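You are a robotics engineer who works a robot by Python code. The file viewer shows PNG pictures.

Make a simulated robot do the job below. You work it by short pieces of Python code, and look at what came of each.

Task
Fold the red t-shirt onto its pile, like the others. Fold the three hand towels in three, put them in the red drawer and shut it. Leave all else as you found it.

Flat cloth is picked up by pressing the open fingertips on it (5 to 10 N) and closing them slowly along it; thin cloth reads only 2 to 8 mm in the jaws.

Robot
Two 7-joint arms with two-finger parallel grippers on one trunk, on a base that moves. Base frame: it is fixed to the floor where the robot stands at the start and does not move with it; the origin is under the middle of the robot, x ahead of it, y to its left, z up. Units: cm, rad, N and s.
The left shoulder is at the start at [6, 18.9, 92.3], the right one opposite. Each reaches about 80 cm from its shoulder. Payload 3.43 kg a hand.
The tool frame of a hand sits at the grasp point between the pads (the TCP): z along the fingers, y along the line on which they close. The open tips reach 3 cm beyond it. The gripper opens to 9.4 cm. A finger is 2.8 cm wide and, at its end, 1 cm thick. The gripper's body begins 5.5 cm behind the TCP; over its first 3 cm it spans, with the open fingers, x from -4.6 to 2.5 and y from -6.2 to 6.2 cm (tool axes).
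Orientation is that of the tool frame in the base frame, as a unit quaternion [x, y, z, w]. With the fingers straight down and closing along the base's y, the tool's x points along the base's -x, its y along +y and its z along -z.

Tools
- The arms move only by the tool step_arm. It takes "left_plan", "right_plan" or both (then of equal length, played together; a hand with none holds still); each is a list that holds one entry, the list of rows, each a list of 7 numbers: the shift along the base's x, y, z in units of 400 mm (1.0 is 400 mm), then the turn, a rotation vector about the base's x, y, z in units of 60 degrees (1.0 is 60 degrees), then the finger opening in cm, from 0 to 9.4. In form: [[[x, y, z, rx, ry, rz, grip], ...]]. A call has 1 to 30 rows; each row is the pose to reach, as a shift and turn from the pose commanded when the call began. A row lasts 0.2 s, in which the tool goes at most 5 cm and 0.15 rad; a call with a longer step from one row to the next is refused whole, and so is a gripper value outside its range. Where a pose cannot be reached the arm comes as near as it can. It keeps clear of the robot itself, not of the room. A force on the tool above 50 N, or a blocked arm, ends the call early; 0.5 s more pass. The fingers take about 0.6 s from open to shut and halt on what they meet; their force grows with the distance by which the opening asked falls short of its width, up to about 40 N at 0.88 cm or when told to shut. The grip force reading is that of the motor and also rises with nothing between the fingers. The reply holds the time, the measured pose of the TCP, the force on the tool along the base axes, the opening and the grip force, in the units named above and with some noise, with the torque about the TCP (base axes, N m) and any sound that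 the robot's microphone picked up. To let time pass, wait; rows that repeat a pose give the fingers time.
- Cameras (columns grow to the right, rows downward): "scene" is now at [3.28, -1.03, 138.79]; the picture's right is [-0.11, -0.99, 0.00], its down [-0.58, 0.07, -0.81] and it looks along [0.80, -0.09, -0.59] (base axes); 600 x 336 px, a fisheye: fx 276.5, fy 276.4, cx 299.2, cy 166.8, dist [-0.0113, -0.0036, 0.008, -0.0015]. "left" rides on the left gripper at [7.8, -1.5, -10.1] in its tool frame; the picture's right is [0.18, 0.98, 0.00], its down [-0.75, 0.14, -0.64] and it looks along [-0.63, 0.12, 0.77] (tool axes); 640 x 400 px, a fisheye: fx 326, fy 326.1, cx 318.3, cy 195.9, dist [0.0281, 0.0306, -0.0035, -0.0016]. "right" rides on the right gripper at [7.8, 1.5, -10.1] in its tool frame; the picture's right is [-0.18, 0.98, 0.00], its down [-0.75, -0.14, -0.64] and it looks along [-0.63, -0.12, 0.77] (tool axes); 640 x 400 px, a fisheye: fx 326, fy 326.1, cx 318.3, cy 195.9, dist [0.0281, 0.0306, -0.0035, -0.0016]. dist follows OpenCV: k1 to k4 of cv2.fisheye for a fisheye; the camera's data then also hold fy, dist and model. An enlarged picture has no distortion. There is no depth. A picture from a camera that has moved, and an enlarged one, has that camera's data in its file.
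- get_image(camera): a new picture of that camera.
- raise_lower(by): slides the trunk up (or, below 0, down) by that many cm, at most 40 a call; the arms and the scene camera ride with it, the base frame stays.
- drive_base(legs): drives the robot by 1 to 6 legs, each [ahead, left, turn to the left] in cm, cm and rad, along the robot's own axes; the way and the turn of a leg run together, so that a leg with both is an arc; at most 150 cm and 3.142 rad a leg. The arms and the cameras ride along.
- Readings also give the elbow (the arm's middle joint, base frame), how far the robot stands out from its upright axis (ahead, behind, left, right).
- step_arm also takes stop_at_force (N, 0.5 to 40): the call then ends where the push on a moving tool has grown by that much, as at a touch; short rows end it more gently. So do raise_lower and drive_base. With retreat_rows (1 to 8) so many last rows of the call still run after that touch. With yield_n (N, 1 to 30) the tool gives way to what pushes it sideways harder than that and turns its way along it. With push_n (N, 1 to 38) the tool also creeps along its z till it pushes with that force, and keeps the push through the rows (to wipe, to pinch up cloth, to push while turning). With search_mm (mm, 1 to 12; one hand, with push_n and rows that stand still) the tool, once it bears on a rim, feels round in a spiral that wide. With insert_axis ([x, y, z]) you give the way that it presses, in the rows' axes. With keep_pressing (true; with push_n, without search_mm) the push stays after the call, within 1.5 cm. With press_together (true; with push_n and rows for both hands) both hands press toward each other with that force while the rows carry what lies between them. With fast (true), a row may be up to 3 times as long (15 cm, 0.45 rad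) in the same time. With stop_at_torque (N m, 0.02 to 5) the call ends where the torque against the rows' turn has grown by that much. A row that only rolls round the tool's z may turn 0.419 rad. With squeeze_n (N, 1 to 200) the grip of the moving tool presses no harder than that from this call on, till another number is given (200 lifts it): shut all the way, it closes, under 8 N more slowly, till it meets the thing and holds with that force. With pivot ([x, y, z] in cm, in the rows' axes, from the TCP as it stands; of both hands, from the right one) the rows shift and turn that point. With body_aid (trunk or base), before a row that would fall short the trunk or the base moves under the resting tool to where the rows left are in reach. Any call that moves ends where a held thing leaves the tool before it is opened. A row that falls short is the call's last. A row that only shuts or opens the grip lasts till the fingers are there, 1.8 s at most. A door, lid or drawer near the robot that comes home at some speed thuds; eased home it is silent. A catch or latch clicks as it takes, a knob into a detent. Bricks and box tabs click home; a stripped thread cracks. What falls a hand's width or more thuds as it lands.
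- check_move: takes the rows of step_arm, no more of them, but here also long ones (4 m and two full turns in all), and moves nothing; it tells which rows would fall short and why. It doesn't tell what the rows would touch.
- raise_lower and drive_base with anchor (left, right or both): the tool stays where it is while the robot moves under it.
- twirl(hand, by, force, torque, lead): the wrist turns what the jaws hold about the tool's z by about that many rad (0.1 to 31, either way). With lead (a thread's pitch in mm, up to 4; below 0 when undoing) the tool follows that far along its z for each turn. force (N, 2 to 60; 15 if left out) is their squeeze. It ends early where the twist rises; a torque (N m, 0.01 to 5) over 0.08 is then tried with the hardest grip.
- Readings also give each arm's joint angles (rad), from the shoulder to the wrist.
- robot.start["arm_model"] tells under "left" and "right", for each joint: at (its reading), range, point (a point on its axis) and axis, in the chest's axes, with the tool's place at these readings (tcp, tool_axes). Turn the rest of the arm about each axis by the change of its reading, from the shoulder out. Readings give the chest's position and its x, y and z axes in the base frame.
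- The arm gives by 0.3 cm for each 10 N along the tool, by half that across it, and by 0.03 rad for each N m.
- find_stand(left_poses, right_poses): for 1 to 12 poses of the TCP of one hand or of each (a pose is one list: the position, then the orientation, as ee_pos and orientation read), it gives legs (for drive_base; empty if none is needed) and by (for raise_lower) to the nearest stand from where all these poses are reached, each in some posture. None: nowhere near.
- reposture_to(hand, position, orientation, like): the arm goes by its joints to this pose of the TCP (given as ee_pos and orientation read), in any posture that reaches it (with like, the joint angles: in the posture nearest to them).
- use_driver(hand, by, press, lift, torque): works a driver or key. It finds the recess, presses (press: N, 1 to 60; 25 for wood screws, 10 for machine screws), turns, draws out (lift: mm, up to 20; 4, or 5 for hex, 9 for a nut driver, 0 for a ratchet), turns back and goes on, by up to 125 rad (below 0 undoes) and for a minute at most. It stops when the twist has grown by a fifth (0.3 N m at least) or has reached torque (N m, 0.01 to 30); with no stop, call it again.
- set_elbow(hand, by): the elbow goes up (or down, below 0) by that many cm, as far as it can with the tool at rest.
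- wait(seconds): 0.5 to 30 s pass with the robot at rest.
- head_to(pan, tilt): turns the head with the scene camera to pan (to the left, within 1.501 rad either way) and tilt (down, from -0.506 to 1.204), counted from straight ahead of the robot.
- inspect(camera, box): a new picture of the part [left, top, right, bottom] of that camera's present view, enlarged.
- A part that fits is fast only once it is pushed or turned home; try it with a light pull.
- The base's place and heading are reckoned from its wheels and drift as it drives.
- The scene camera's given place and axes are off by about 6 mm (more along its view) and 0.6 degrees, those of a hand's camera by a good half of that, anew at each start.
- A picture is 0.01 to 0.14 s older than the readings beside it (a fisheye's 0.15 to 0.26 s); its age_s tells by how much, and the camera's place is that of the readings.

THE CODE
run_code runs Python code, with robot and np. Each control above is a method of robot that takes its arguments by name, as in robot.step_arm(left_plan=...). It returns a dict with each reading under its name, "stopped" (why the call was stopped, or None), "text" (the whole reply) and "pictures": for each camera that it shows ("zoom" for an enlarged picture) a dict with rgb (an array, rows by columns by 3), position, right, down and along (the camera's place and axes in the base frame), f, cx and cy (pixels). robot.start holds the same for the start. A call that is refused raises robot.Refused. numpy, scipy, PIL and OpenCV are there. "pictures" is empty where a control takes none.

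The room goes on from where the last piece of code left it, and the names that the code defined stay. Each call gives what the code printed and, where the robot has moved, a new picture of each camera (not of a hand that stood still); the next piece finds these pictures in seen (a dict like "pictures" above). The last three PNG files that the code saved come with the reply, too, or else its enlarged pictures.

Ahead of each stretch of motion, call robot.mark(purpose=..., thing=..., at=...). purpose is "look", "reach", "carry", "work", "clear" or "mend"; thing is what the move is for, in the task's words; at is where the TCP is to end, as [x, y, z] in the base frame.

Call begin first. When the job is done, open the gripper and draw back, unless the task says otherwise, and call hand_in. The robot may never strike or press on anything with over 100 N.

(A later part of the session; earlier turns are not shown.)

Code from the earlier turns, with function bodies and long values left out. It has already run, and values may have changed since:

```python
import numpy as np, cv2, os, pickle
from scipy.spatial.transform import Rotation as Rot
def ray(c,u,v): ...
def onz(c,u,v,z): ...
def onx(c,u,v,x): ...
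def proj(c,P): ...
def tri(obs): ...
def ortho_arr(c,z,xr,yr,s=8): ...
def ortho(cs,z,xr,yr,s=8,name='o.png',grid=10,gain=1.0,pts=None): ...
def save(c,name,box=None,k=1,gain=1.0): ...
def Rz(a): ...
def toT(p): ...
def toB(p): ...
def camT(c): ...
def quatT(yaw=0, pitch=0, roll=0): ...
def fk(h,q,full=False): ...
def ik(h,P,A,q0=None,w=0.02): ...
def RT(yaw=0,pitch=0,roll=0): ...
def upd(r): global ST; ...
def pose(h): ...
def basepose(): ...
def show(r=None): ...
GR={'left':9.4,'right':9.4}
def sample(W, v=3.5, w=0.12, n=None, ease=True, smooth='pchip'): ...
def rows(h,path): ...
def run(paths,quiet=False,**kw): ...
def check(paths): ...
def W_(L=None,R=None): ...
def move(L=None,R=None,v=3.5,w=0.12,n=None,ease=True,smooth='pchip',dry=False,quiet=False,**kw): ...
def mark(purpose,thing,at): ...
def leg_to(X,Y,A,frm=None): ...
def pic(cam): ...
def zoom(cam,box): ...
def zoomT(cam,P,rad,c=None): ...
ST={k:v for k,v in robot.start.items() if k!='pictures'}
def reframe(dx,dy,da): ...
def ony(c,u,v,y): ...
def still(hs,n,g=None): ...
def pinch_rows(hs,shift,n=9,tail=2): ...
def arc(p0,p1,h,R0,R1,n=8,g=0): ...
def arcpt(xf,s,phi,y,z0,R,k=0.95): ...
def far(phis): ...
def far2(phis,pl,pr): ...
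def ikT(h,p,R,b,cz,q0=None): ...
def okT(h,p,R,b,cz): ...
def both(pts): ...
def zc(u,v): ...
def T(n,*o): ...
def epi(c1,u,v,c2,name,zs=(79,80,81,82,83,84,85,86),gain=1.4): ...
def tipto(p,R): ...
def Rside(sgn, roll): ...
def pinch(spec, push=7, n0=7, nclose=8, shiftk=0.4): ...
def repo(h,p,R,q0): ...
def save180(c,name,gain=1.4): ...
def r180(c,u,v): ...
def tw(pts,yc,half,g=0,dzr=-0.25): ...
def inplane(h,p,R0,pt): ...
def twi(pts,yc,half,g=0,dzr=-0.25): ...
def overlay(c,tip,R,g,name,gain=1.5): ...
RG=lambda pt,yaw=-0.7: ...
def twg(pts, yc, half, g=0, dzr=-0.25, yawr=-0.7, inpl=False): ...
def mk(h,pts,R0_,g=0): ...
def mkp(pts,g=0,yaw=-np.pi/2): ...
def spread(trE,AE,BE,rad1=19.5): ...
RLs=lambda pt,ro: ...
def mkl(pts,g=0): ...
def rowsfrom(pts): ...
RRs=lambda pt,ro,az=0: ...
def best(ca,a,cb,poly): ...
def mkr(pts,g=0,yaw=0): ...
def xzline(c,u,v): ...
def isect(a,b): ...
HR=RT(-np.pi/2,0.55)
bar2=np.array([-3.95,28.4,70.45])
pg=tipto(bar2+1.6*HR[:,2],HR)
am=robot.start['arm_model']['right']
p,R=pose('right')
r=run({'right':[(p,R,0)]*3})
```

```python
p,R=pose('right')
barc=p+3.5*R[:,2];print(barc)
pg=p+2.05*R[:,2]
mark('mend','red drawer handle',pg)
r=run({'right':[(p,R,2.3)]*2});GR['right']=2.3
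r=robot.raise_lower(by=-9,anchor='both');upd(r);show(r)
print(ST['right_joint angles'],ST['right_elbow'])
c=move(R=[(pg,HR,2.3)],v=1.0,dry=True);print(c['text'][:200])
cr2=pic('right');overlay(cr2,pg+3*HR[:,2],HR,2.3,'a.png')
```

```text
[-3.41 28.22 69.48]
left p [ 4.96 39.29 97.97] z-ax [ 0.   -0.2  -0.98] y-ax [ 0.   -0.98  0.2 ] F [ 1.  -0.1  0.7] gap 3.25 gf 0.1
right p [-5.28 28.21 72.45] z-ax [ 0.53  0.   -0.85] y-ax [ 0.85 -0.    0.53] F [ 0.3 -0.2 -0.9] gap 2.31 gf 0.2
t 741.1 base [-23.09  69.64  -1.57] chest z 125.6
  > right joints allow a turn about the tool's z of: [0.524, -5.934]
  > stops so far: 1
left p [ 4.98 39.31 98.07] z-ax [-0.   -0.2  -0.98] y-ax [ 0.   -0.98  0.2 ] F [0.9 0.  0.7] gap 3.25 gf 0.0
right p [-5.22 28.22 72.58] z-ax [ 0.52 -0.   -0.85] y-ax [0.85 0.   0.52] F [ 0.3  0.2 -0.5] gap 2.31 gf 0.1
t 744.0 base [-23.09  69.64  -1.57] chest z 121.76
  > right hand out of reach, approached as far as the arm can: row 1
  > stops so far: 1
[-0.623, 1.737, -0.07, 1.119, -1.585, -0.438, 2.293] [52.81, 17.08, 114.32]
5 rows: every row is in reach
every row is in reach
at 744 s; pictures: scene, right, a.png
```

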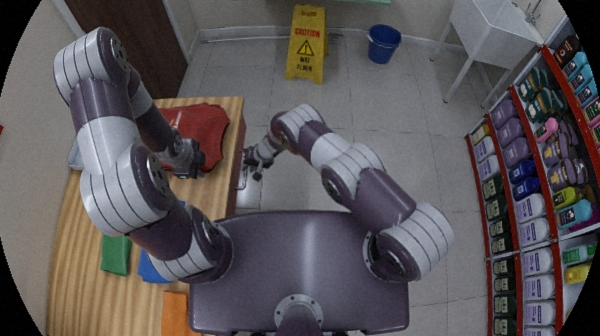

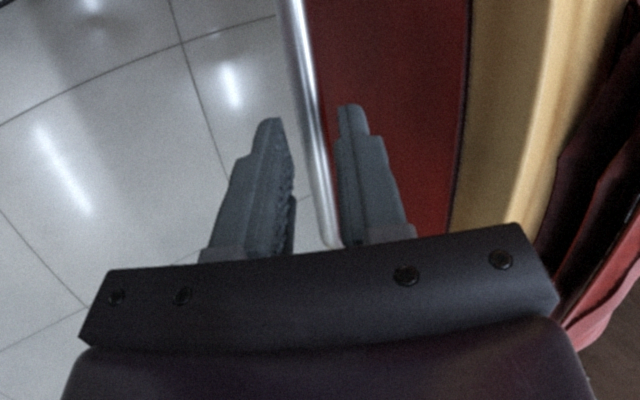

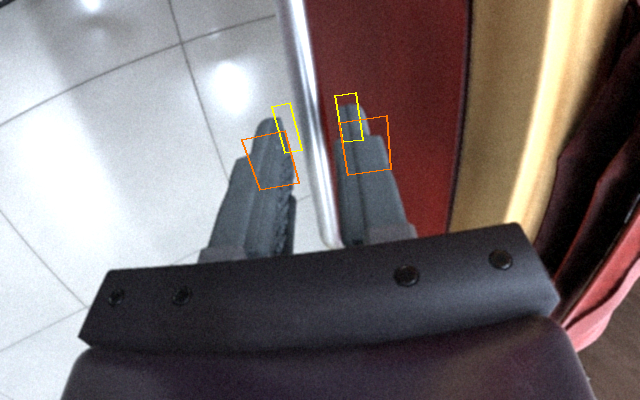

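```python
pg=np.array([-4.15,28.3,70.7])
r=move(R=[(pg,HR,2.3)],v=1.0,stop_at_force=8)
print(r['stopped'],ST['right_joint angles'])
```

```text
left p [ 4.98 39.31 98.07] z-ax [ 0.   -0.2  -0.98] y-ax [ 0.   -0.98  0.2 ] F [ 0.9 -0.1  0.6] gap 3.25 gf 0.0
right p [-4.12 28.28 70.73] z-ax [ 0.53  0.   -0.85] y-ax [ 0.85 -0.    0.53] F [ 0.  -0.1 -0.6] gap 2.31 gf 0.1
t 745.5 base [-23.09  69.64  -1.57] chest z 121.77
  > right joints allow a turn about the tool's z of: [0.524, -5.934]
  > stops so far: 1
None [-0.644, 1.843, -0.113, 0.998, -1.689, -0.436, 2.429]
at 746 s; pictures: scene, right
```

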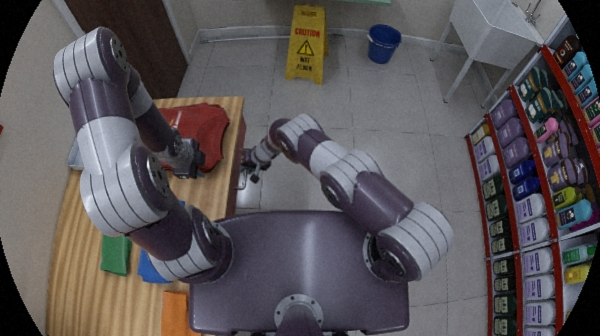

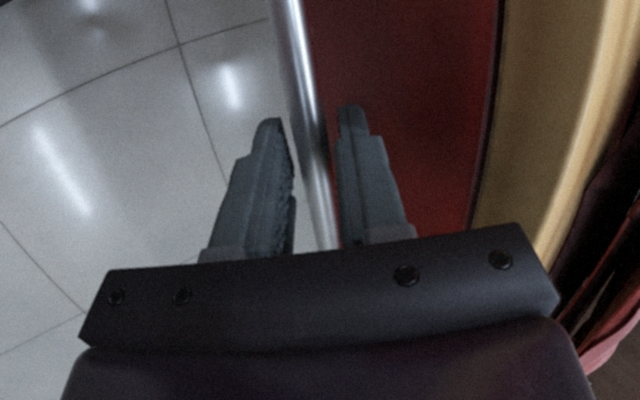

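```python
p,R=pose('right')
r=run({'right':[(p,R,0)]*3});GR['right']=0
print(r['right_finger_gap'],r['right_grip_force'],r['right_wrist_force'])
```

```text
left p [ 5.   39.31 98.07] z-ax [ 0.   -0.2  -0.98] y-ax [ 0.   -0.98  0.2 ] F [ 0.9 -0.1  0.6] gap 3.25 gf 0.1
right p [-4.09 28.29 70.76] z-ax [ 0.53  0.   -0.85] y-ax [ 0.85 -0.02  0.52] F [ 2.1 -0.8  0.5] gap 1.36 gf 39.5
t 746.5 base [-23.09  69.64  -1.57] chest z 121.77
  > right joints allow a turn about the tool's z of: [0.524, -5.934]
  > stops so far: 1
1.36 39.5 [2.1, -0.8, 0.5]
at 747 s; pictures: scene, right
```

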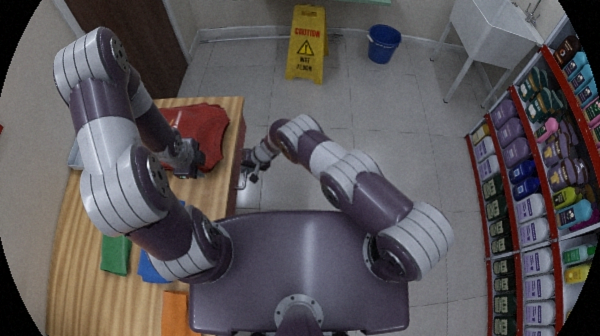

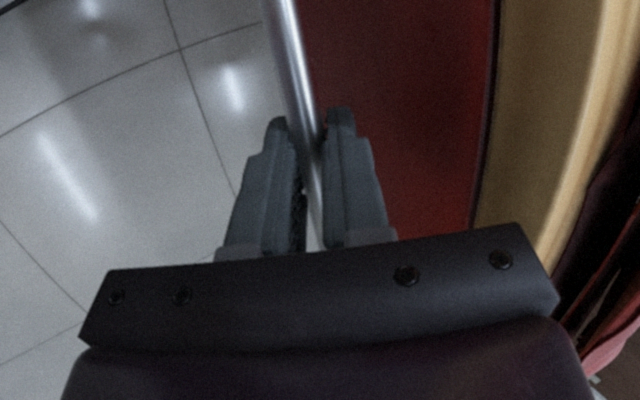

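```python
p,R=pose('right');P_closed=p.copy();R_closed=R.copy()
q=p+np.array([-24,0,0])
mark('work','red drawer',q)
r=move(R=[(q,R,0)],v=1.6,yield_n=8)
print(r['stopped'],r['text'][-400:])
```

```text
left p [ 5.02 39.31 98.06] z-ax [ 0.   -0.2  -0.98] y-ax [ 0.   -0.98  0.2 ] F [ 1.1 -0.2  0.6] gap 3.25 gf 0.1
right p [-27.86  29.21  70.88] z-ax [ 0.52 -0.01 -0.85] y-ax [ 0.85 -0.04  0.52] F [ 9.7  2.4 -5.3] gap 1.36 gf 40.4
t 750.3 base [-23.09  69.64  -1.57] chest z 121.77
  > right joints allow a turn about the tool's z of: [1.396, -5.411]
  > stops so far: 1
None ght_elbow: [36.61, 15.4, 115.48]
right joints allow a turn about the tool's z of: [1.396, -5.411]
trunk travel left (down, up): [-79.0, 20.0]
robot x, y, heading: [60.71, 47.12, -1.807]
stands out: [46.0, 24.0, 38.0, 26.0]
chest position: [60.91, 47.19, 121.77]
chest axes: [[-0.2328, -0.9725, -0.0014], [0.9725, -0.2327, -0.0014], [0.001, -0.0017, 1.0]]
head pan, tilt: [0.002, 1.15]
stops so far: 1
at 750 s; pictures: scene, right
```

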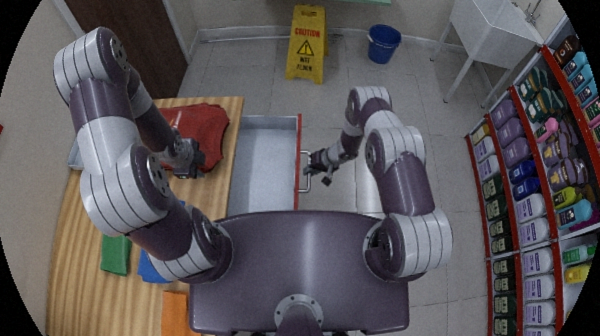

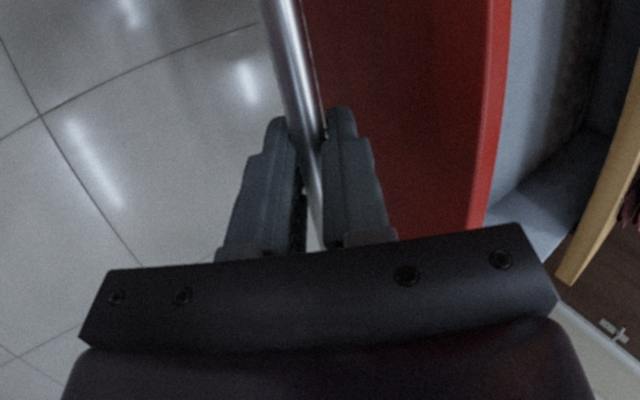

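```python
p,R=pose('right')
dr=np.array([-1,0.035,0]);dr/=np.linalg.norm(dr)
q=p+13*dr
mark('work','red drawer',q)
r=move(R=[(q,R,0)],v=1.0,ease=False,stop_at_force=10)
print(r['stopped'])
```

```text
left p [ 4.96 39.33 98.08] z-ax [ 0.   -0.2  -0.98] y-ax [ 0.   -0.98  0.2 ] F [ 1.  -0.1  0.6] gap 3.25 gf 0.1
right p [-40.81  29.66  70.92] z-ax [ 0.52 -0.01 -0.85] y-ax [ 0.85 -0.04  0.52] F [ 9.8  1.9 -2.1] gap 1.36 gf 39.5
t 755.9 base [-23.09  69.64  -1.57] chest z 121.77
  > right joints allow a turn about the tool's z of: [1.396, -5.061]
  > stops so far: 1
None
at 756 s; pictures: scene, right
```

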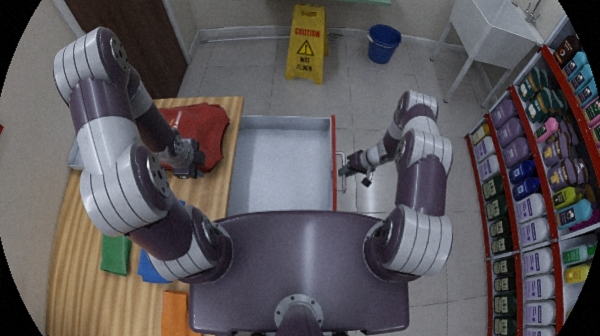

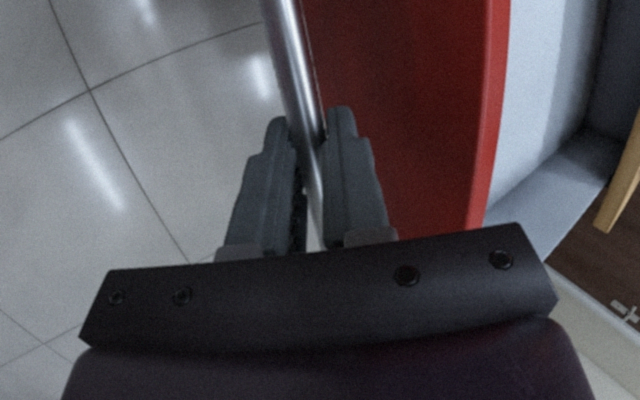

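```python
p,R=pose('right')
q=p+5*dr
mark('work','red drawer',q)
r=move(R=[(q,R,0)],v=0.8,ease=False,stop_at_force=8)
print(r['stopped'])
cs=pic('scene');save(cs,'b.png',box=(200,90,400,230),k=5,gain=1.2)
```

```text
left p [ 4.94 39.34 98.08] z-ax [ 0.   -0.2  -0.98] y-ax [ 0.   -0.98  0.2 ] F [ 1.  -0.1  0.7] gap 3.25 gf 0.2
right p [-45.79  29.86  70.95] z-ax [ 0.53 -0.01 -0.85] y-ax [ 0.85 -0.04  0.53] F [ 8.9  1.8 -0.8] gap 1.36 gf 40.1
t 758.2 base [-23.09  69.64  -1.57] chest z 121.77
  > right joints allow a turn about the tool's z of: [1.222, -5.061]
  > stops so far: 1
None
at 758 s; pictures: scene, right, b.png
```

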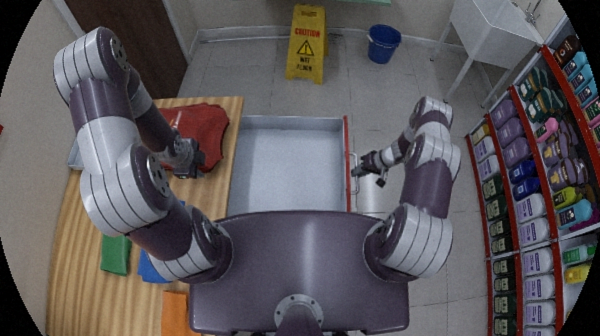

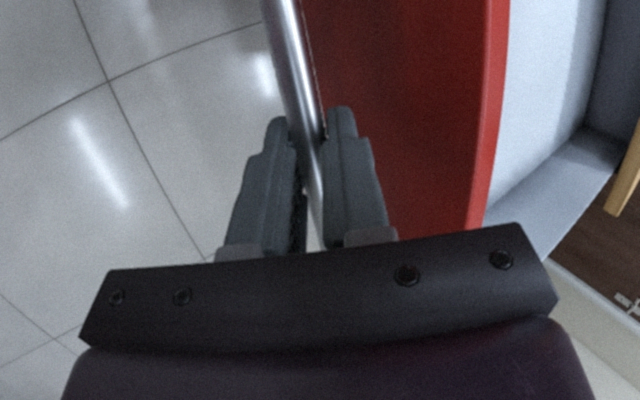

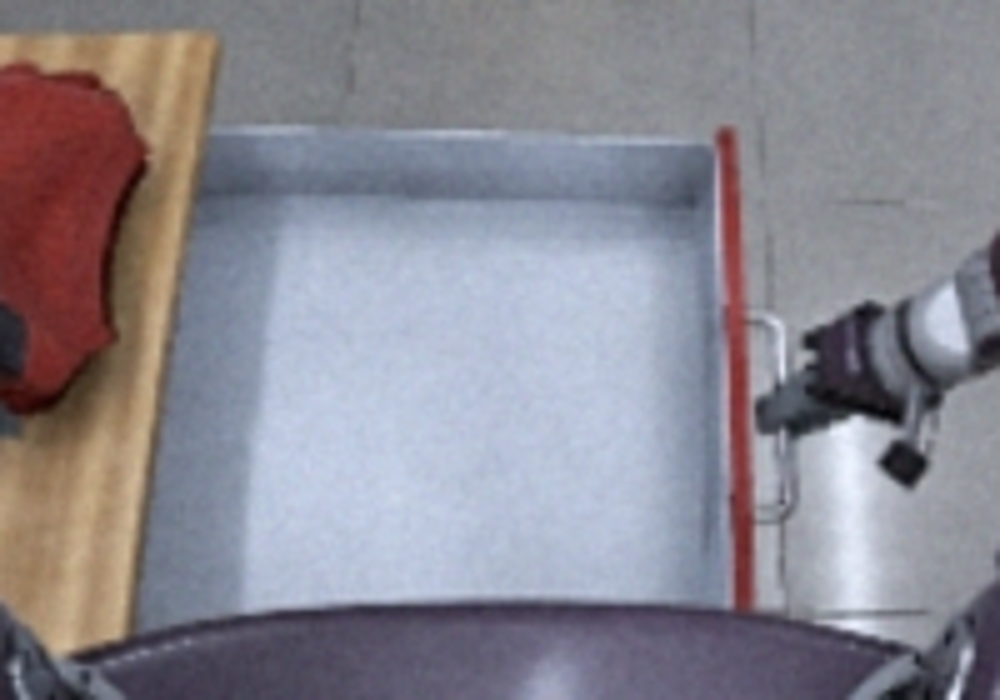

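```python
def S(u,v): return (200+u/5,90+v/5)
for n,(u,v) in dict(farwall_topL=(215,127),farwall_topR=(712,145),front_far=(727,128),front_near=(742,600),tbl1=(215,35),tbl2=(135,620)).items():
    print(n,[np.round(onz(cs,*S(u,v),z),1) for z in ((78.4,) if 'tbl' in n else (74,76))])
for n,(u,v) in dict(floorL=(215,197),floorR=(695,208)).items():
    print(n,[np.round(onz(cs,*S(u,v),z),1) for z in (64,66,68)])
print('bar ends',np.round(onz(cs,*S(778,320),69.5),1),np.round(onz(cs,*S(788,515),69.5),1))
cr=pic('right');save(cr,'a.png',k=2,gain=1.6)
```

```text
farwall_topL [array([-0.1,  7. , 74. ]), array([-0.6,  8.3, 76. ])]
farwall_topR [array([-39.7,   8.6,  74. ]), array([-39.3,   9.9,  76. ])]
front_far [array([-41. ,   6.9,  74. ]), array([-40.6,   8.3,  76. ])]
front_near [array([-39.6,  45.3,  74. ]), array([-39.2,  45.9,  76. ])]
tbl1 [array([-0.1,  1. , 78.4])]
tbl2 [array([ 0.7, 48.3, 78.4])]
floorL [array([ 1.7,  7.4, 64. ]), array([ 1.2,  8.6, 66. ]), array([ 0.7,  9.9, 68. ])]
floorR [array([-39.6,   8.4,  64. ]), array([-39.3,   9.6,  66. ]), array([-38.9,  10.8,  68. ])]
bar ends [-44.6  21.8  69.5] [-44.2  37.7  69.5]
at 758 s; pictures: a.png
```

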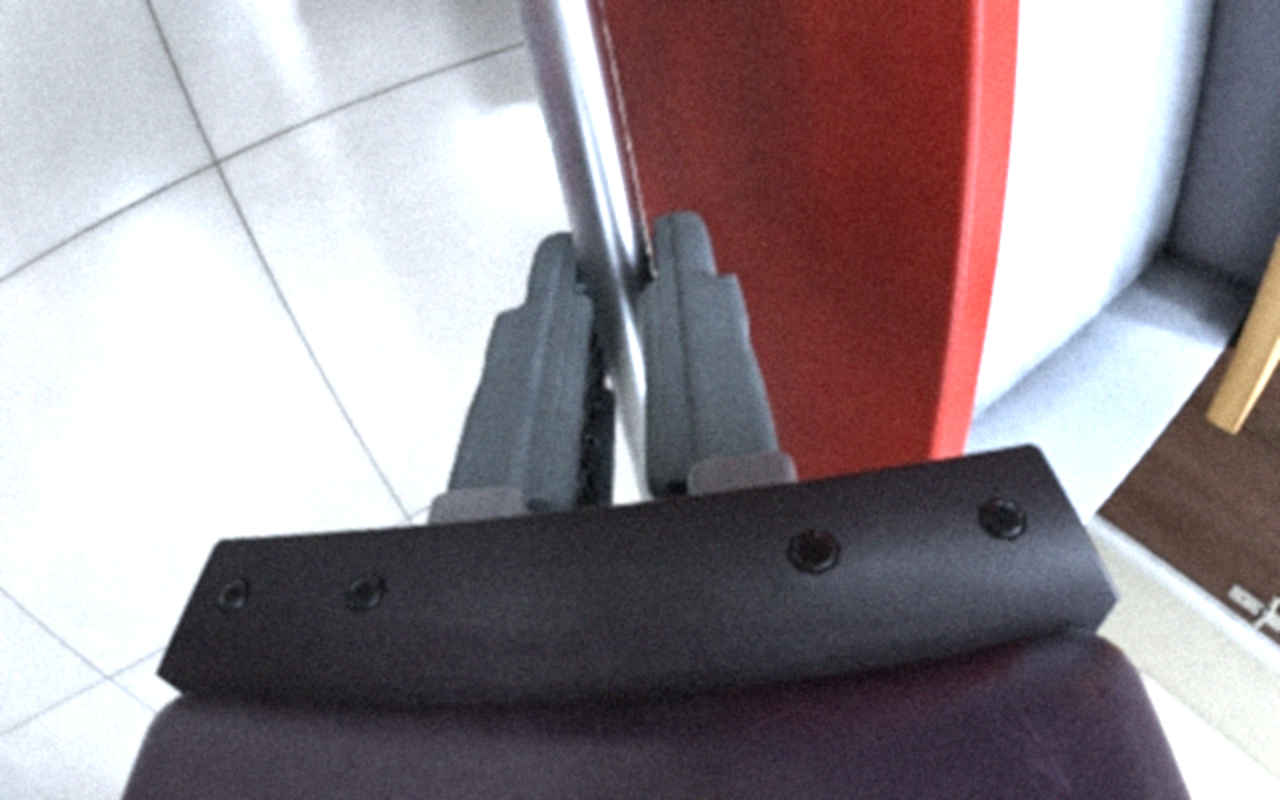

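```python
import inspect as _i
for cz in (118,122,126,130):
    out=[]
    for h,y in (('left',70),('right',48.5)):
        for (x,z,pt) in ((28,78.4,-0.1),(26,92,-0.1),(22,92,-0.15)):
            A=RT(-np.pi/2,pt)
            out.append(okT(h,tipto((x,y,z),A),A,(-18,66,0),cz))
    print(cz,out)
```

```text
118 [(np.True_, array([-0.34,  1.08,  0.32,  1.3 ,  0.06,  0.54, -1.29])), (np.True_, array([-0.35,  0.68,  0.32,  1.55,  0.06,  0.68, -1.26])), (np.True_, array([-0.38,  0.6 ,  0.38,  1.65,  0.09,  0.66, -1.27])), (np.True_, array([-0.03,  1.04,  0.33,  1.43,  0.01,  0.45,  1.6 ])), (np.True_, array([-0.03,  0.63,  0.33,  1.68,  0.01,  0.61,  1.6 ])), (np.True_, array([-0.04,  0.55,  0.38,  1.78,  0.01,  0.58,  1.6 ]))]
122 [(np.True_, array([-0.34,  1.21,  0.31,  1.21,  0.07,  0.51, -1.29])), (np.True_, array([-0.35,  0.77,  0.35,  1.51,  0.06,  0.61, -1.27])), (np.True_, array([-0.38,  0.69,  0.42,  1.6 ,  0.1 ,  0.58, -1.28])), (np.True_, array([-0.03,  1.16,  0.31,  1.35,  0.01,  0.42,  1.6 ])), (np.True_, array([-0.03,  0.72,  0.35,  1.64,  0.01,  0.53,  1.6 ])), (np.True_, array([-0.04,  0.65,  0.4 ,  1.74,  0.01,  0.5 ,  1.6 ]))]
126 [(np.True_, array([-0.34,  1.35,  0.28,  1.12,  0.07,  0.5 , -1.3 ])), (np.True_, array([-0.35,  0.87,  0.37,  1.46,  0.07,  0.54, -1.28])), (np.True_, array([-0.38,  0.79,  0.45,  1.53,  0.11,  0.51, -1.3 ])), (np.True_, array([-0.03,  1.3 ,  0.28,  1.26,  0.01,  0.4 ,  1.6 ])), (np.True_, array([-0.03,  0.82,  0.37,  1.59,  0.01,  0.46,  1.6 ])), (np.True_, array([-0.04,  0.76,  0.43,  1.68,  0.01,  0.42,  1.59]))]
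130 [(np.True_, array([-0.34,  1.51,  0.21,  1.01,  0.07,  0.5 , -1.29])), (np.True_, array([-0.35,  0.98,  0.38,  1.39,  0.07,  0.49, -1.28])), (np.True_, array([-0.38,  0.9 ,  0.47,  1.46,  0.12,  0.46, -1.31])), (np.True_, array([-0.03,  1.45,  0.24,  1.15,  0.01,  0.4 ,  1.6 ])), (np.True_, array([-0.03,  0.94,  0.38,  1.52,  0.01,  0.4 ,  1.6 ])), (np.True_, array([-0.04,  0.88,  0.44,  1.61,  0.02,  0.37,  1.59]))]
at 758 s; pictures: none, as the robot has not moved
```

```python
def RD(pt): return Rz(-np.pi/2)@RT(-np.pi/2,pt)
for cz in (110,114,118,122):
    print('cz',cz)
    for (a,z,pt) in ((30,76,-0.1),(36,70,-0.2),(40,67,-0.25),(44,67,-0.25),(48,67,-0.25),(44,67,-0.1)):
        o=[]
        for h,y in (('left',10.75),('right',-10.75)):
            A=RD(pt);ok,q=okT(h,tipto((-22.5+y,62-a,z),A),A,(-22.5,62,-np.pi/2),cz);o.append((bool(ok),list(np.round(q,2))))
        print((a,z,pt),o[0][0],o[1][0],np.array(o[0][1]))
```

```text
cz 110
(30, 76, -0.1) True True [-0.3   0.33  0.97  1.74  0.15  0.2  -1.42]
(36, 70, -0.2) True True [-0.23  0.84  0.61  1.53  0.13  0.36 -1.47]
(40, 67, -0.25) True True [-0.2   1.09  0.42  1.36  0.1   0.52 -1.46]
(44, 67, -0.25) True True [-0.18  1.2   0.3   1.23  0.07  0.65 -1.45]
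(48, 67, -0.25) True True [-0.17  1.34  0.18  1.07  0.06  0.8  -1.45]
(44, 67, -0.1) True True [-0.2   1.08  0.41  1.35  0.05  0.39 -1.42]
cz 114
(30, 76, -0.1) True True [-0.3   0.8   0.46  2.01 -0.79 -0.04 -0.48]
(36, 70, -0.2) True True [-0.23  0.96  0.62  1.43  0.14  0.32 -1.48]
(40, 67, -0.25) True True [-0.2   1.23  0.4   1.26  0.1   0.5  -1.47]
(44, 67, -0.25) True True [-0.18  1.34  0.27  1.14  0.08  0.64 -1.45]
(48, 67, -0.25) True True [-0.17  1.49  0.14  0.96  0.06  0.8  -1.45]
(44, 67, -0.1) True True [-0.2   1.27  0.27  1.35  0.06  0.35 -1.43]
cz 118
(30, 76, -0.1) True True [-0.3   0.82  0.68  1.77 -0.75 -0.04 -0.52]
(36, 70, -0.2) True True [-0.23  1.1   0.61  1.33  0.15  0.3  -1.49]
(40, 67, -0.25) True True [-0.2   1.38  0.36  1.16  0.1   0.5  -1.47]
(44, 67, -0.25) True True [-0.18  1.5   0.22  1.02  0.08  0.64 -1.45]
(48, 67, -0.25) True True [-0.17  1.66  0.08  0.82  0.06  0.83 -1.45]
(44, 67, -0.1) True True [-0.2   1.37  0.35  1.16  0.06  0.37 -1.42]
cz 122
(30, 76, -0.1) True True [-0.3   0.89  0.8   1.58 -0.72 -0.04 -0.55]
(36, 70, -0.2) True True [-0.23  1.26  0.57  1.22  0.16  0.3  -1.49]
(40, 67, -0.25) True True [-0.2   1.54  0.29  1.04  0.1   0.51 -1.46]
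(44, 67, -0.25) True True [-0.18  1.68  0.15  0.89  0.07  0.68 -1.45]
(48, 67, -0.25) True True [-0.17  1.9  -0.04  0.62  0.05  0.91 -1.44]
(44, 67, -0.1) True True [-0.2   1.53  0.29  1.04  0.05  0.38 -1.42]
at 758 s; pictures: none, as the robot has not moved
```

```python
p,R=pose('right');pl,Rl=pose('left');P_open=p.copy();R_open=R.copy();B_open=basepose().copy()
b=basepose()
def rb(a,y,z,b=None):
    b=basepose() if b is None else b
    return np.array([b[0],b[1],0])+Rz(b[2])@np.array([a,y,0])+np.array([0,0,z])
def RB(pt,b=None,roll=0):
    b=basepose() if b is None else b
    return Rz(b[2])@RT(-np.pi/2,pt,roll)
A=RB(-0.1)
from scipy.spatial.transform import Slerp
def sl(R0,R1,t): return Slerp([0,1],Rot.from_matrix([R0,R1]))(t).as_matrix()
tR=tipto(rb(42,-17.5,93),A);tL=tipto(rb(42,4,93),A)
WR=[(p,R,2.6),(p-5.5*R[:,2],R,2.6),(np.array([-48,29.5,86]),sl(R,A,0.3),4),(tR,A,6)]
WL=[(pl,Rl,3.4),(pl,Rl,3.4),(pl*0.6+tL*0.4,sl(Rl,A,0.4),4.5),(tL,A,6)]
c=move(L=WL[1:],R=WR[1:],dry=True);print(c['text'][:300])
if 'every row' in c['text']:
    mark('clear','red drawer handle',tR)
    run({'right':[(p,R,2.6)]*2},quiet=True);GR['right']=2.6
    r=move(L=WL[1:],R=WR[1:])
    print(ST['right_joint angles'],ST['left_joint angles'])
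```

```text
18 rows: right hand would fall short: row 12, 13, 14, 15, 16, 17, 18 (row 12: joint 7 at its end (1 is at the shoulder); short by 1.2 cm and 0.087 rad; another posture of the arm reaches the last pose; with body_aid the robot looks for a place from which the rows are in reach)
right hand would fall short: row 12, 13, 14, 15, 16, 17, 18 (row 12: joint 7 at its end (1 is at the shoulder); short by 1.2 cm and 0.087 rad; another posture of the arm reaches the last pose; with body_aid the robot looks for a place from which the rows are in reach)
at 758 s; pictures: scene
```

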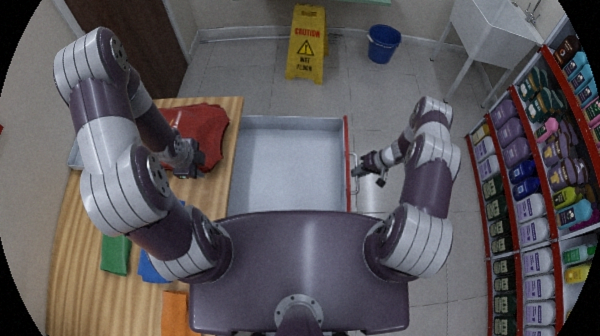

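```python
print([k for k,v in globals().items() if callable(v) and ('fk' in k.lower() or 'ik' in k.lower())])
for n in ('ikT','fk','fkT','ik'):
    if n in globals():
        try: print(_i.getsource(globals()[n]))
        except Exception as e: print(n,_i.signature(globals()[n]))
print(ST['right_joint angles'],ST['left_joint angles'])
# path: untilt sideways first, keep fingertips forward, then pass to the negative pitch in plane
for ptm in (0.35,0.25):
    Am=RB(ptm)
    WR=[(p-5.5*R[:,2],R,2.6),(np.array([-48,29.5,84]),sl(R,Am,0.35),3.5),(tipto(rb(42,-19.5,92),Am),Am,5),(tR,A,6)]
    c=move(R=WR,dry=True);print(ptm,c['text'][:200])
```

```text
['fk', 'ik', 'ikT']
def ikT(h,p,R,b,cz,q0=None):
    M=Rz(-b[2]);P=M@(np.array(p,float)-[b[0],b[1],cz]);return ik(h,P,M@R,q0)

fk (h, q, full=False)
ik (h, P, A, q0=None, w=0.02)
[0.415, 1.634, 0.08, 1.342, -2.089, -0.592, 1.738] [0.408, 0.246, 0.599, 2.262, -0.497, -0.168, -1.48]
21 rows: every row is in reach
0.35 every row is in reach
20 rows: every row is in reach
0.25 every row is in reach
at 758 s; pictures: scene
```

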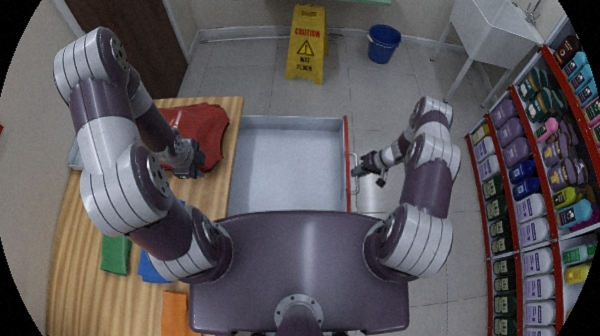

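```python
p,R=pose('right');pl,Rl=pose('left')
print(np.round(p,1),ST['t'])
Am=RB(0.25)
WR=[(p-5.5*R[:,2],R,2.6),(np.array([-48,29.5,84]),sl(R,Am,0.35),3.5),(tipto(rb(42,-19.5,92),Am),Am,5),(tR,A,6)]
WL=[(pl*0.9+0.1*tL,Rl,3.4),(tipto(rb(34,21,95),RB(0.2)),RB(0.2),4),(tipto(rb(39,11,94),RB(0.05)),RB(0.05),5),(tL,A,6)]
c=move(L=WL,R=WR,dry=True);print(c['text'][:300])
if 'every row' in c['text']:
    mark('clear','red drawer handle',tR)
    run({'right':[(p,R,2.6)]*2},quiet=True);GR['right']=2.6
    r=move(L=WL,R=WR)
    print(ST['right_joint angles'],ST['left_joint angles'])
```

```text
[-45.8  29.9  71. ] 758.2
20 rows: every row is in reach
every row is in reach
left p [-18.75  27.42  95.97] z-ax [ 0.   0.1 -1. ] y-ax [ 0.01 -1.   -0.1 ] F [-0.1  0.   0. ] gap 5.98 gf 0.2
right p [-40.83  26.81  96.04] z-ax [-0.    0.09 -1.  ] y-ax [ 0.   -1.   -0.09] F [-0.3 -0.4 -0.5] gap 5.96 gf 0.0
t 766.1 base [-23.09  69.64  -1.57] chest z 121.55
  > left joints allow a turn about the tool's z of: [1.745, -4.189]
  > right joints allow a turn about the tool's z of: [1.396, -4.538]
  > stops so far: 1
[-0.026, 0.754, 0.141, 1.864, -0.002, 0.476, 1.6] [-0.368, 0.578, 0.571, 1.471, 0.056, 0.613, -1.25]
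at 766 s; pictures: scene, right, left
```

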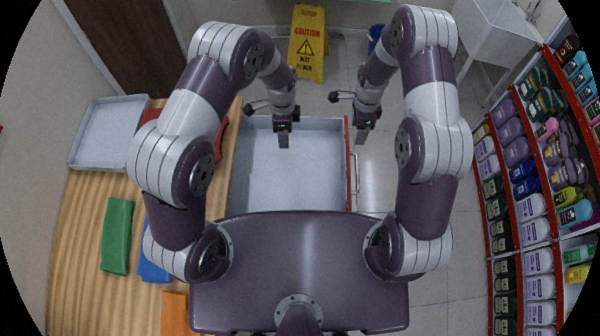

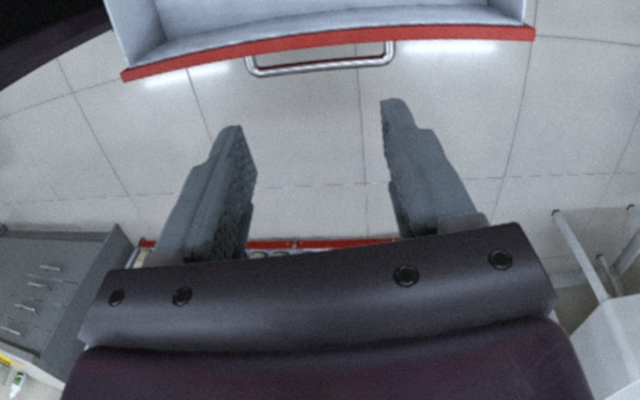

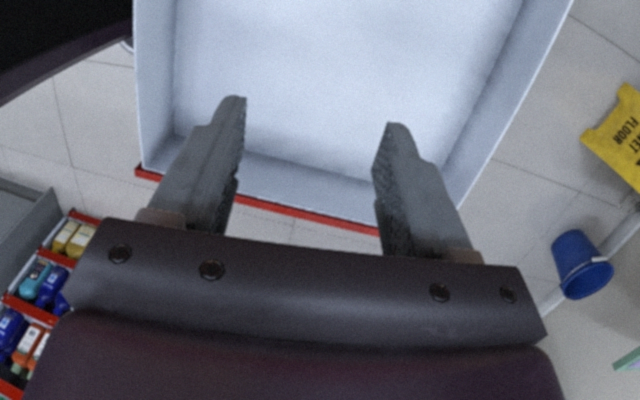

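```python
cr=pic('right');cl=pic('left');cs=pic('scene')
save(cr,'a.png',box=(80,0,560,110),k=3,gain=1.0);save(cl,'b.png',box=(110,0,590,250),k=3,gain=1.0)
T('front top near outer',(cr,121,75),(cl,135,172))
T('floor corner near',(cr,165,40),(cl,174,135))
T('wall top near corner',(cr,133,67),(cl,143,165))
T('floor corner far',(cr,489,5),(cl,441,172))
for z in (64,65,66,67): print(z,np.round(onz(cl,174,135,z),1),np.round(onz(cr,165,40,z),1),np.round(onz(cl,441,172,z),1),np.round(onz(cr,489,5,z),1))
```

```text
front top near outer [-38.7   51.36  75.32] [0.06, 0.06]
floor corner near [-37.6   49.61  66.35] [0.05, 0.05]
wall top near corner [-38.62  50.92  73.5 ] [0.21, 0.21]
floor corner far [-41.84   3.19  53.01] [0.77, 0.77]
64 [-39.2  50.8  64. ] [-37.9  51.2  64. ] [-35.5   7.7  64. ] [-40.1   8.2  64. ]
65 [-38.5  50.3  65. ] [-37.8  50.5  65. ] [-34.9   8.1  65. ] [-39.9   8.6  65. ]
66 [-37.8  49.7  66. ] [-37.6  49.9  66. ] [-34.3   8.6  66. ] [-39.8   9.   66. ]
67 [-37.2  49.2  67. ] [-37.5  49.3  67. ] [-33.7   9.1  67. ] [-39.6   9.4  67. ]
at 766 s; pictures: a.png, b.png
```

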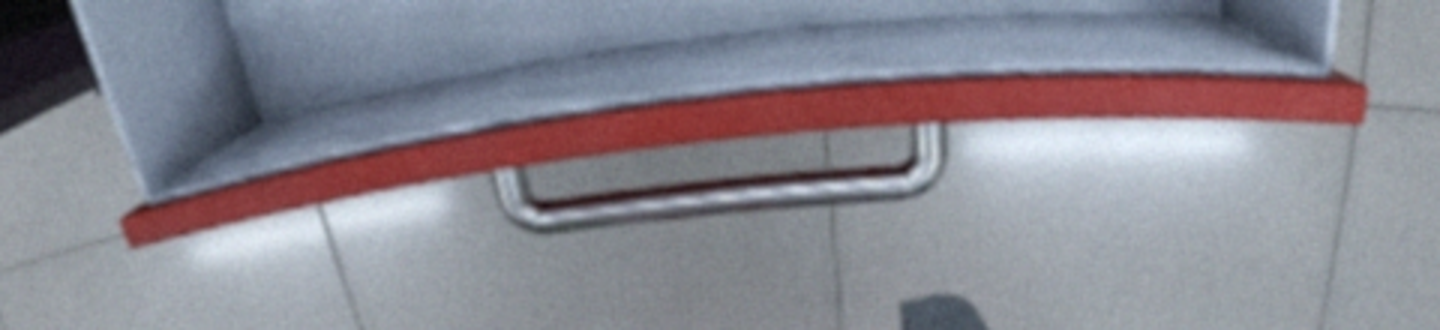

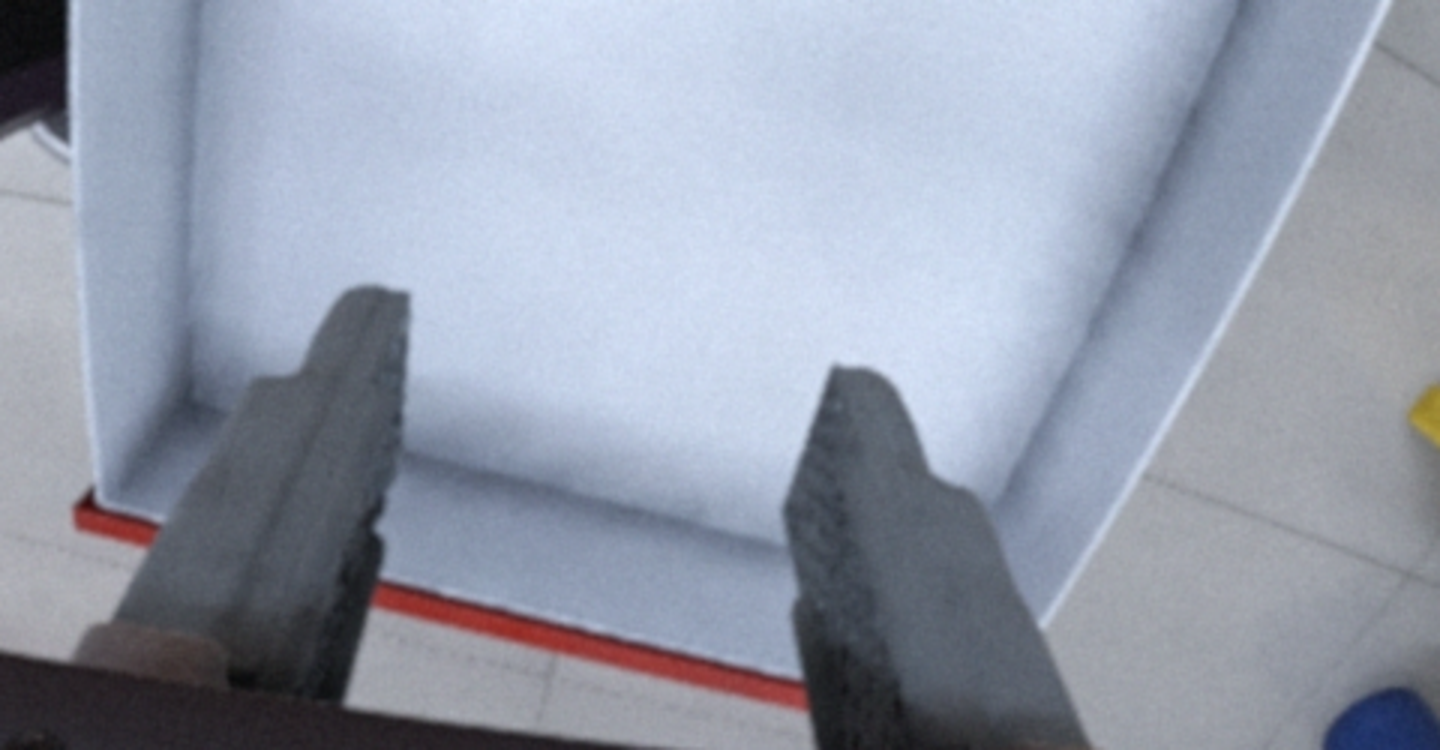

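```python
ZD=66.3
mark('reach','blue hand towel',(24,59,96))
r=upd(robot.drive_base(legs=[leg_to(-17.5,66,0)]));show(r)
```

```text
left p [25.09 70.42 96.  ] z-ax [-0.1  0.  -1. ] y-ax [ 1.   0.  -0.1] F [-0.2 -0.1 -0.4] gap 5.98 gf 0.1
right p [25.59 48.32 96.07] z-ax [-0.09 -0.   -1.  ] y-ax [ 1.    0.   -0.09] F [ 0.2  0.1 -1. ] gap 5.96 gf 0.0
t 770.4 base [-17.59  66.23   0.  ] chest z 121.54
  > stops so far: 1
at 770 s; pictures: scene, right, left
```

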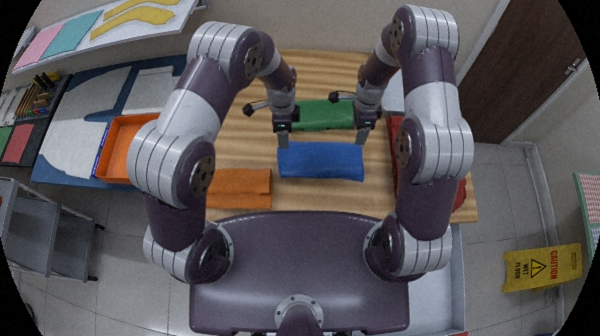

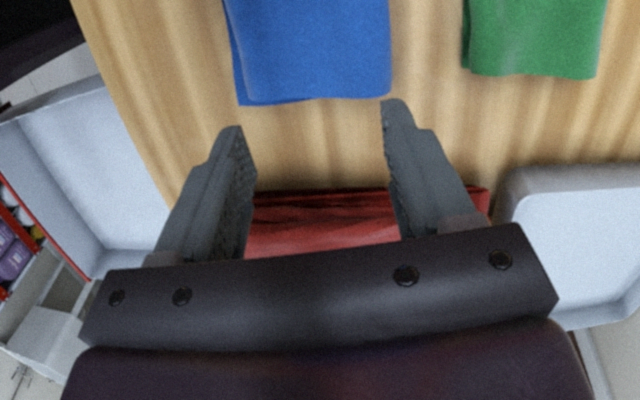

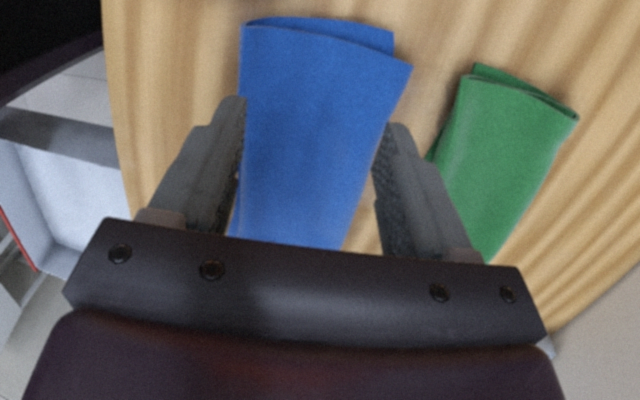

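```python
cr=pic('right');cl=pic('left');cs=pic('scene')
ortho([cl],79.3,(10,55),(52,82),s=22,name='a.png',grid=5,gain=1.2)
ortho([cr],79.3,(10,55),(36,60),s=22,name='b.png',grid=5,gain=1.2)
z=zoom('scene',[260,125,380,195]);save(z,'c.png',gain=1.2)
for n,c,u,v in (('L far top',cl,413,65),('L inner corner',cl,393,30),('L near top',cl,241,26),('L far low',cl,342,248),('R far',cr,391,92),('R far up',cr,388,2),('R near bottom',cr,239,105),('R near top',cr,249,102),('R near up',cr,224,2)):
    print(n,np.round(onz(c,u,v,79.2),1))
```

```text
L far top [31.2 72.2 79.2]
L inner corner [28.7 74.5 79.2]
L near top [16.5 72.4 79.2]
L far low [30.5 49.1 79.2]
R far [29.7 44.6 79.2]
R far up [30.1 52.3 79.2]
R near bottom [15.8 45.4 79.2]
R near top [16.9 45.5 79.2]
R near up [17.4 54.8 79.2]
at 770 s; pictures: a.png, b.png, c.png
```

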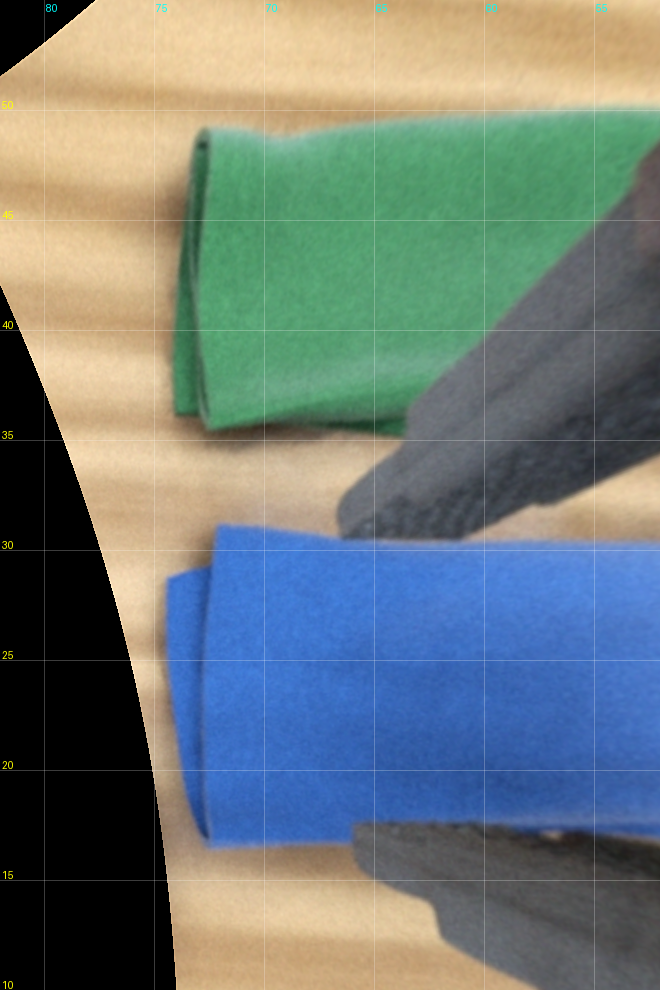

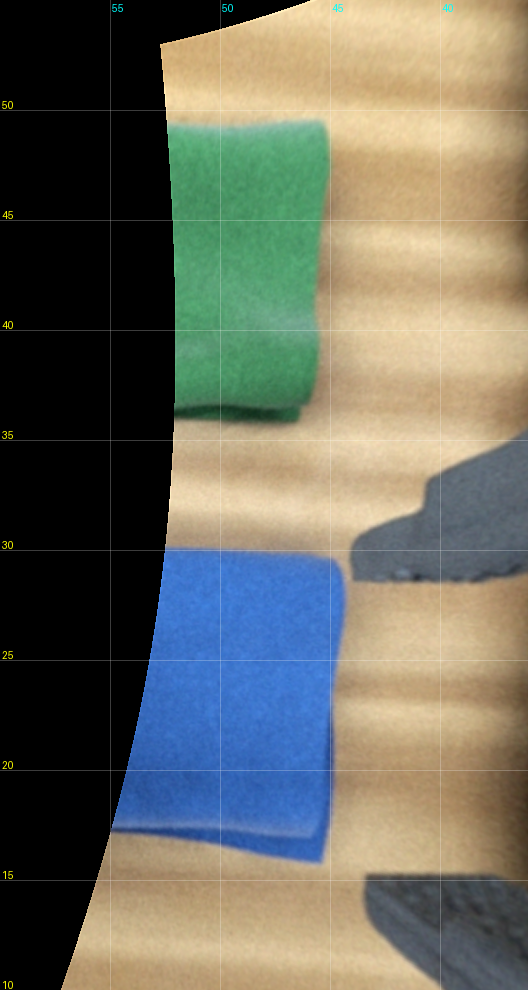

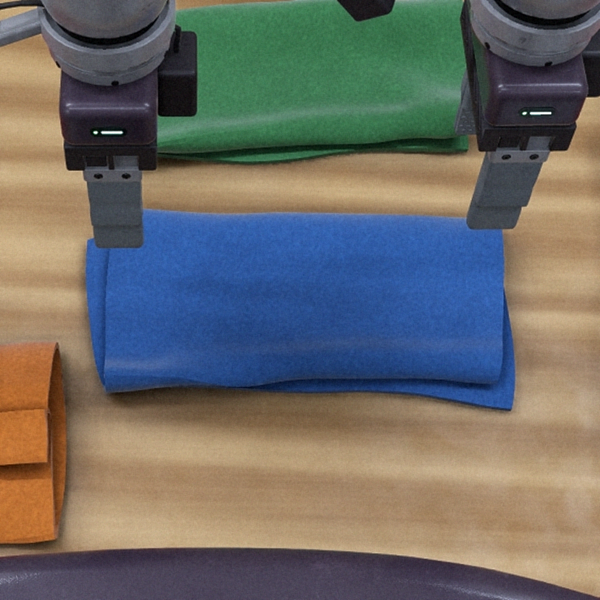

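```python
WL=mkp([(28.7,70.0,84,-0.1,5.6),(28.8,70.0,79.9,-0.1,5.6)]);WR=mkp([(27.9,48.6,84,-0.1,5.6),(28.0,48.6,79.7,-0.1,5.6)])
c=move(L=WL,R=WR,dry=True);print(c['text'][:200])
mark('reach','blue hand towel',WL[-1][0])
if 'every row' in c['text']: r=move(L=WL,R=WR,v=3)
```

```text
7 rows: every row is in reach
every row is in reach
left p [29.13 70.02 82.9 ] z-ax [-0.1  0.  -1. ] y-ax [ 1.   0.  -0.1] F [ 0.  -0.1 -0.4] gap 5.67 gf 0.1
right p [28.31 48.66 82.67] z-ax [-0.1 -0.  -1. ] y-ax [ 1.  -0.  -0.1] F [-0.1  0.  -0.4] gap 5.67 gf 0.0
t 772.2 base [-17.59  66.22   0.  ] chest z 121.54
  > left joints allow a turn about the tool's z of: [1.571, -4.189]
  > right joints allow a turn about the tool's z of: [1.396, -4.538]
  > stops so far: 1
at 772 s; pictures: scene, right, left
```

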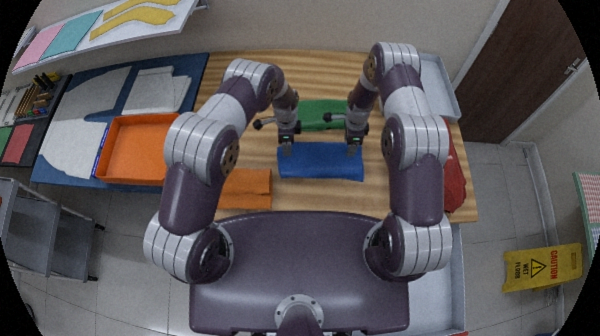

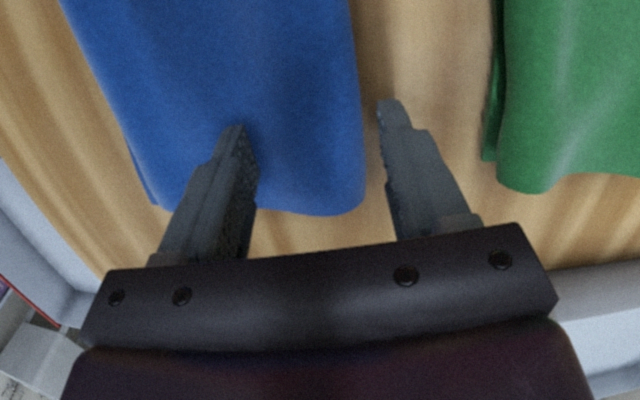

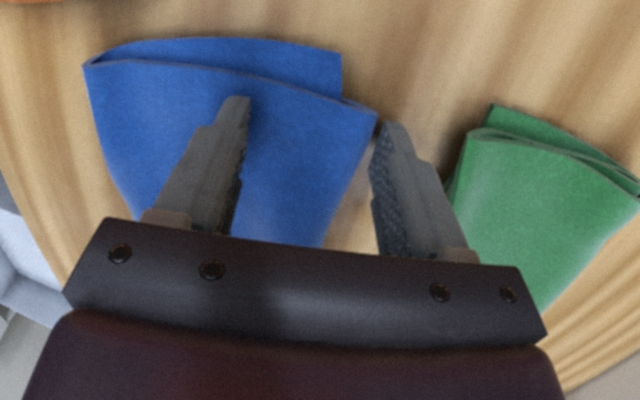

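```python
r=pinch({'left':[-1,0,0],'right':[-1,0,0]},push=7)
```

```text
left p [26.93 69.97 81.9 ] z-ax [-0.11 -0.   -0.99] y-ax [ 0.99  0.   -0.11] F [ 1.9 -2.1  6.2] gap 1.13 gf 39.4
right p [26.14 48.63 81.82] z-ax [-0.1  0.  -1. ] y-ax [ 1.   0.  -0.1] F [2.8 0.5 7.3] gap 0.99 gf 39.1
t 775.9 base [-17.58  66.23   0.  ] chest z 121.54
  > left joints allow a turn about the tool's z of: [1.745, -4.189]
  > right joints allow a turn about the tool's z of: [1.396, -4.538]
  > stops so far: 1
at 776 s; pictures: scene, right, left
```

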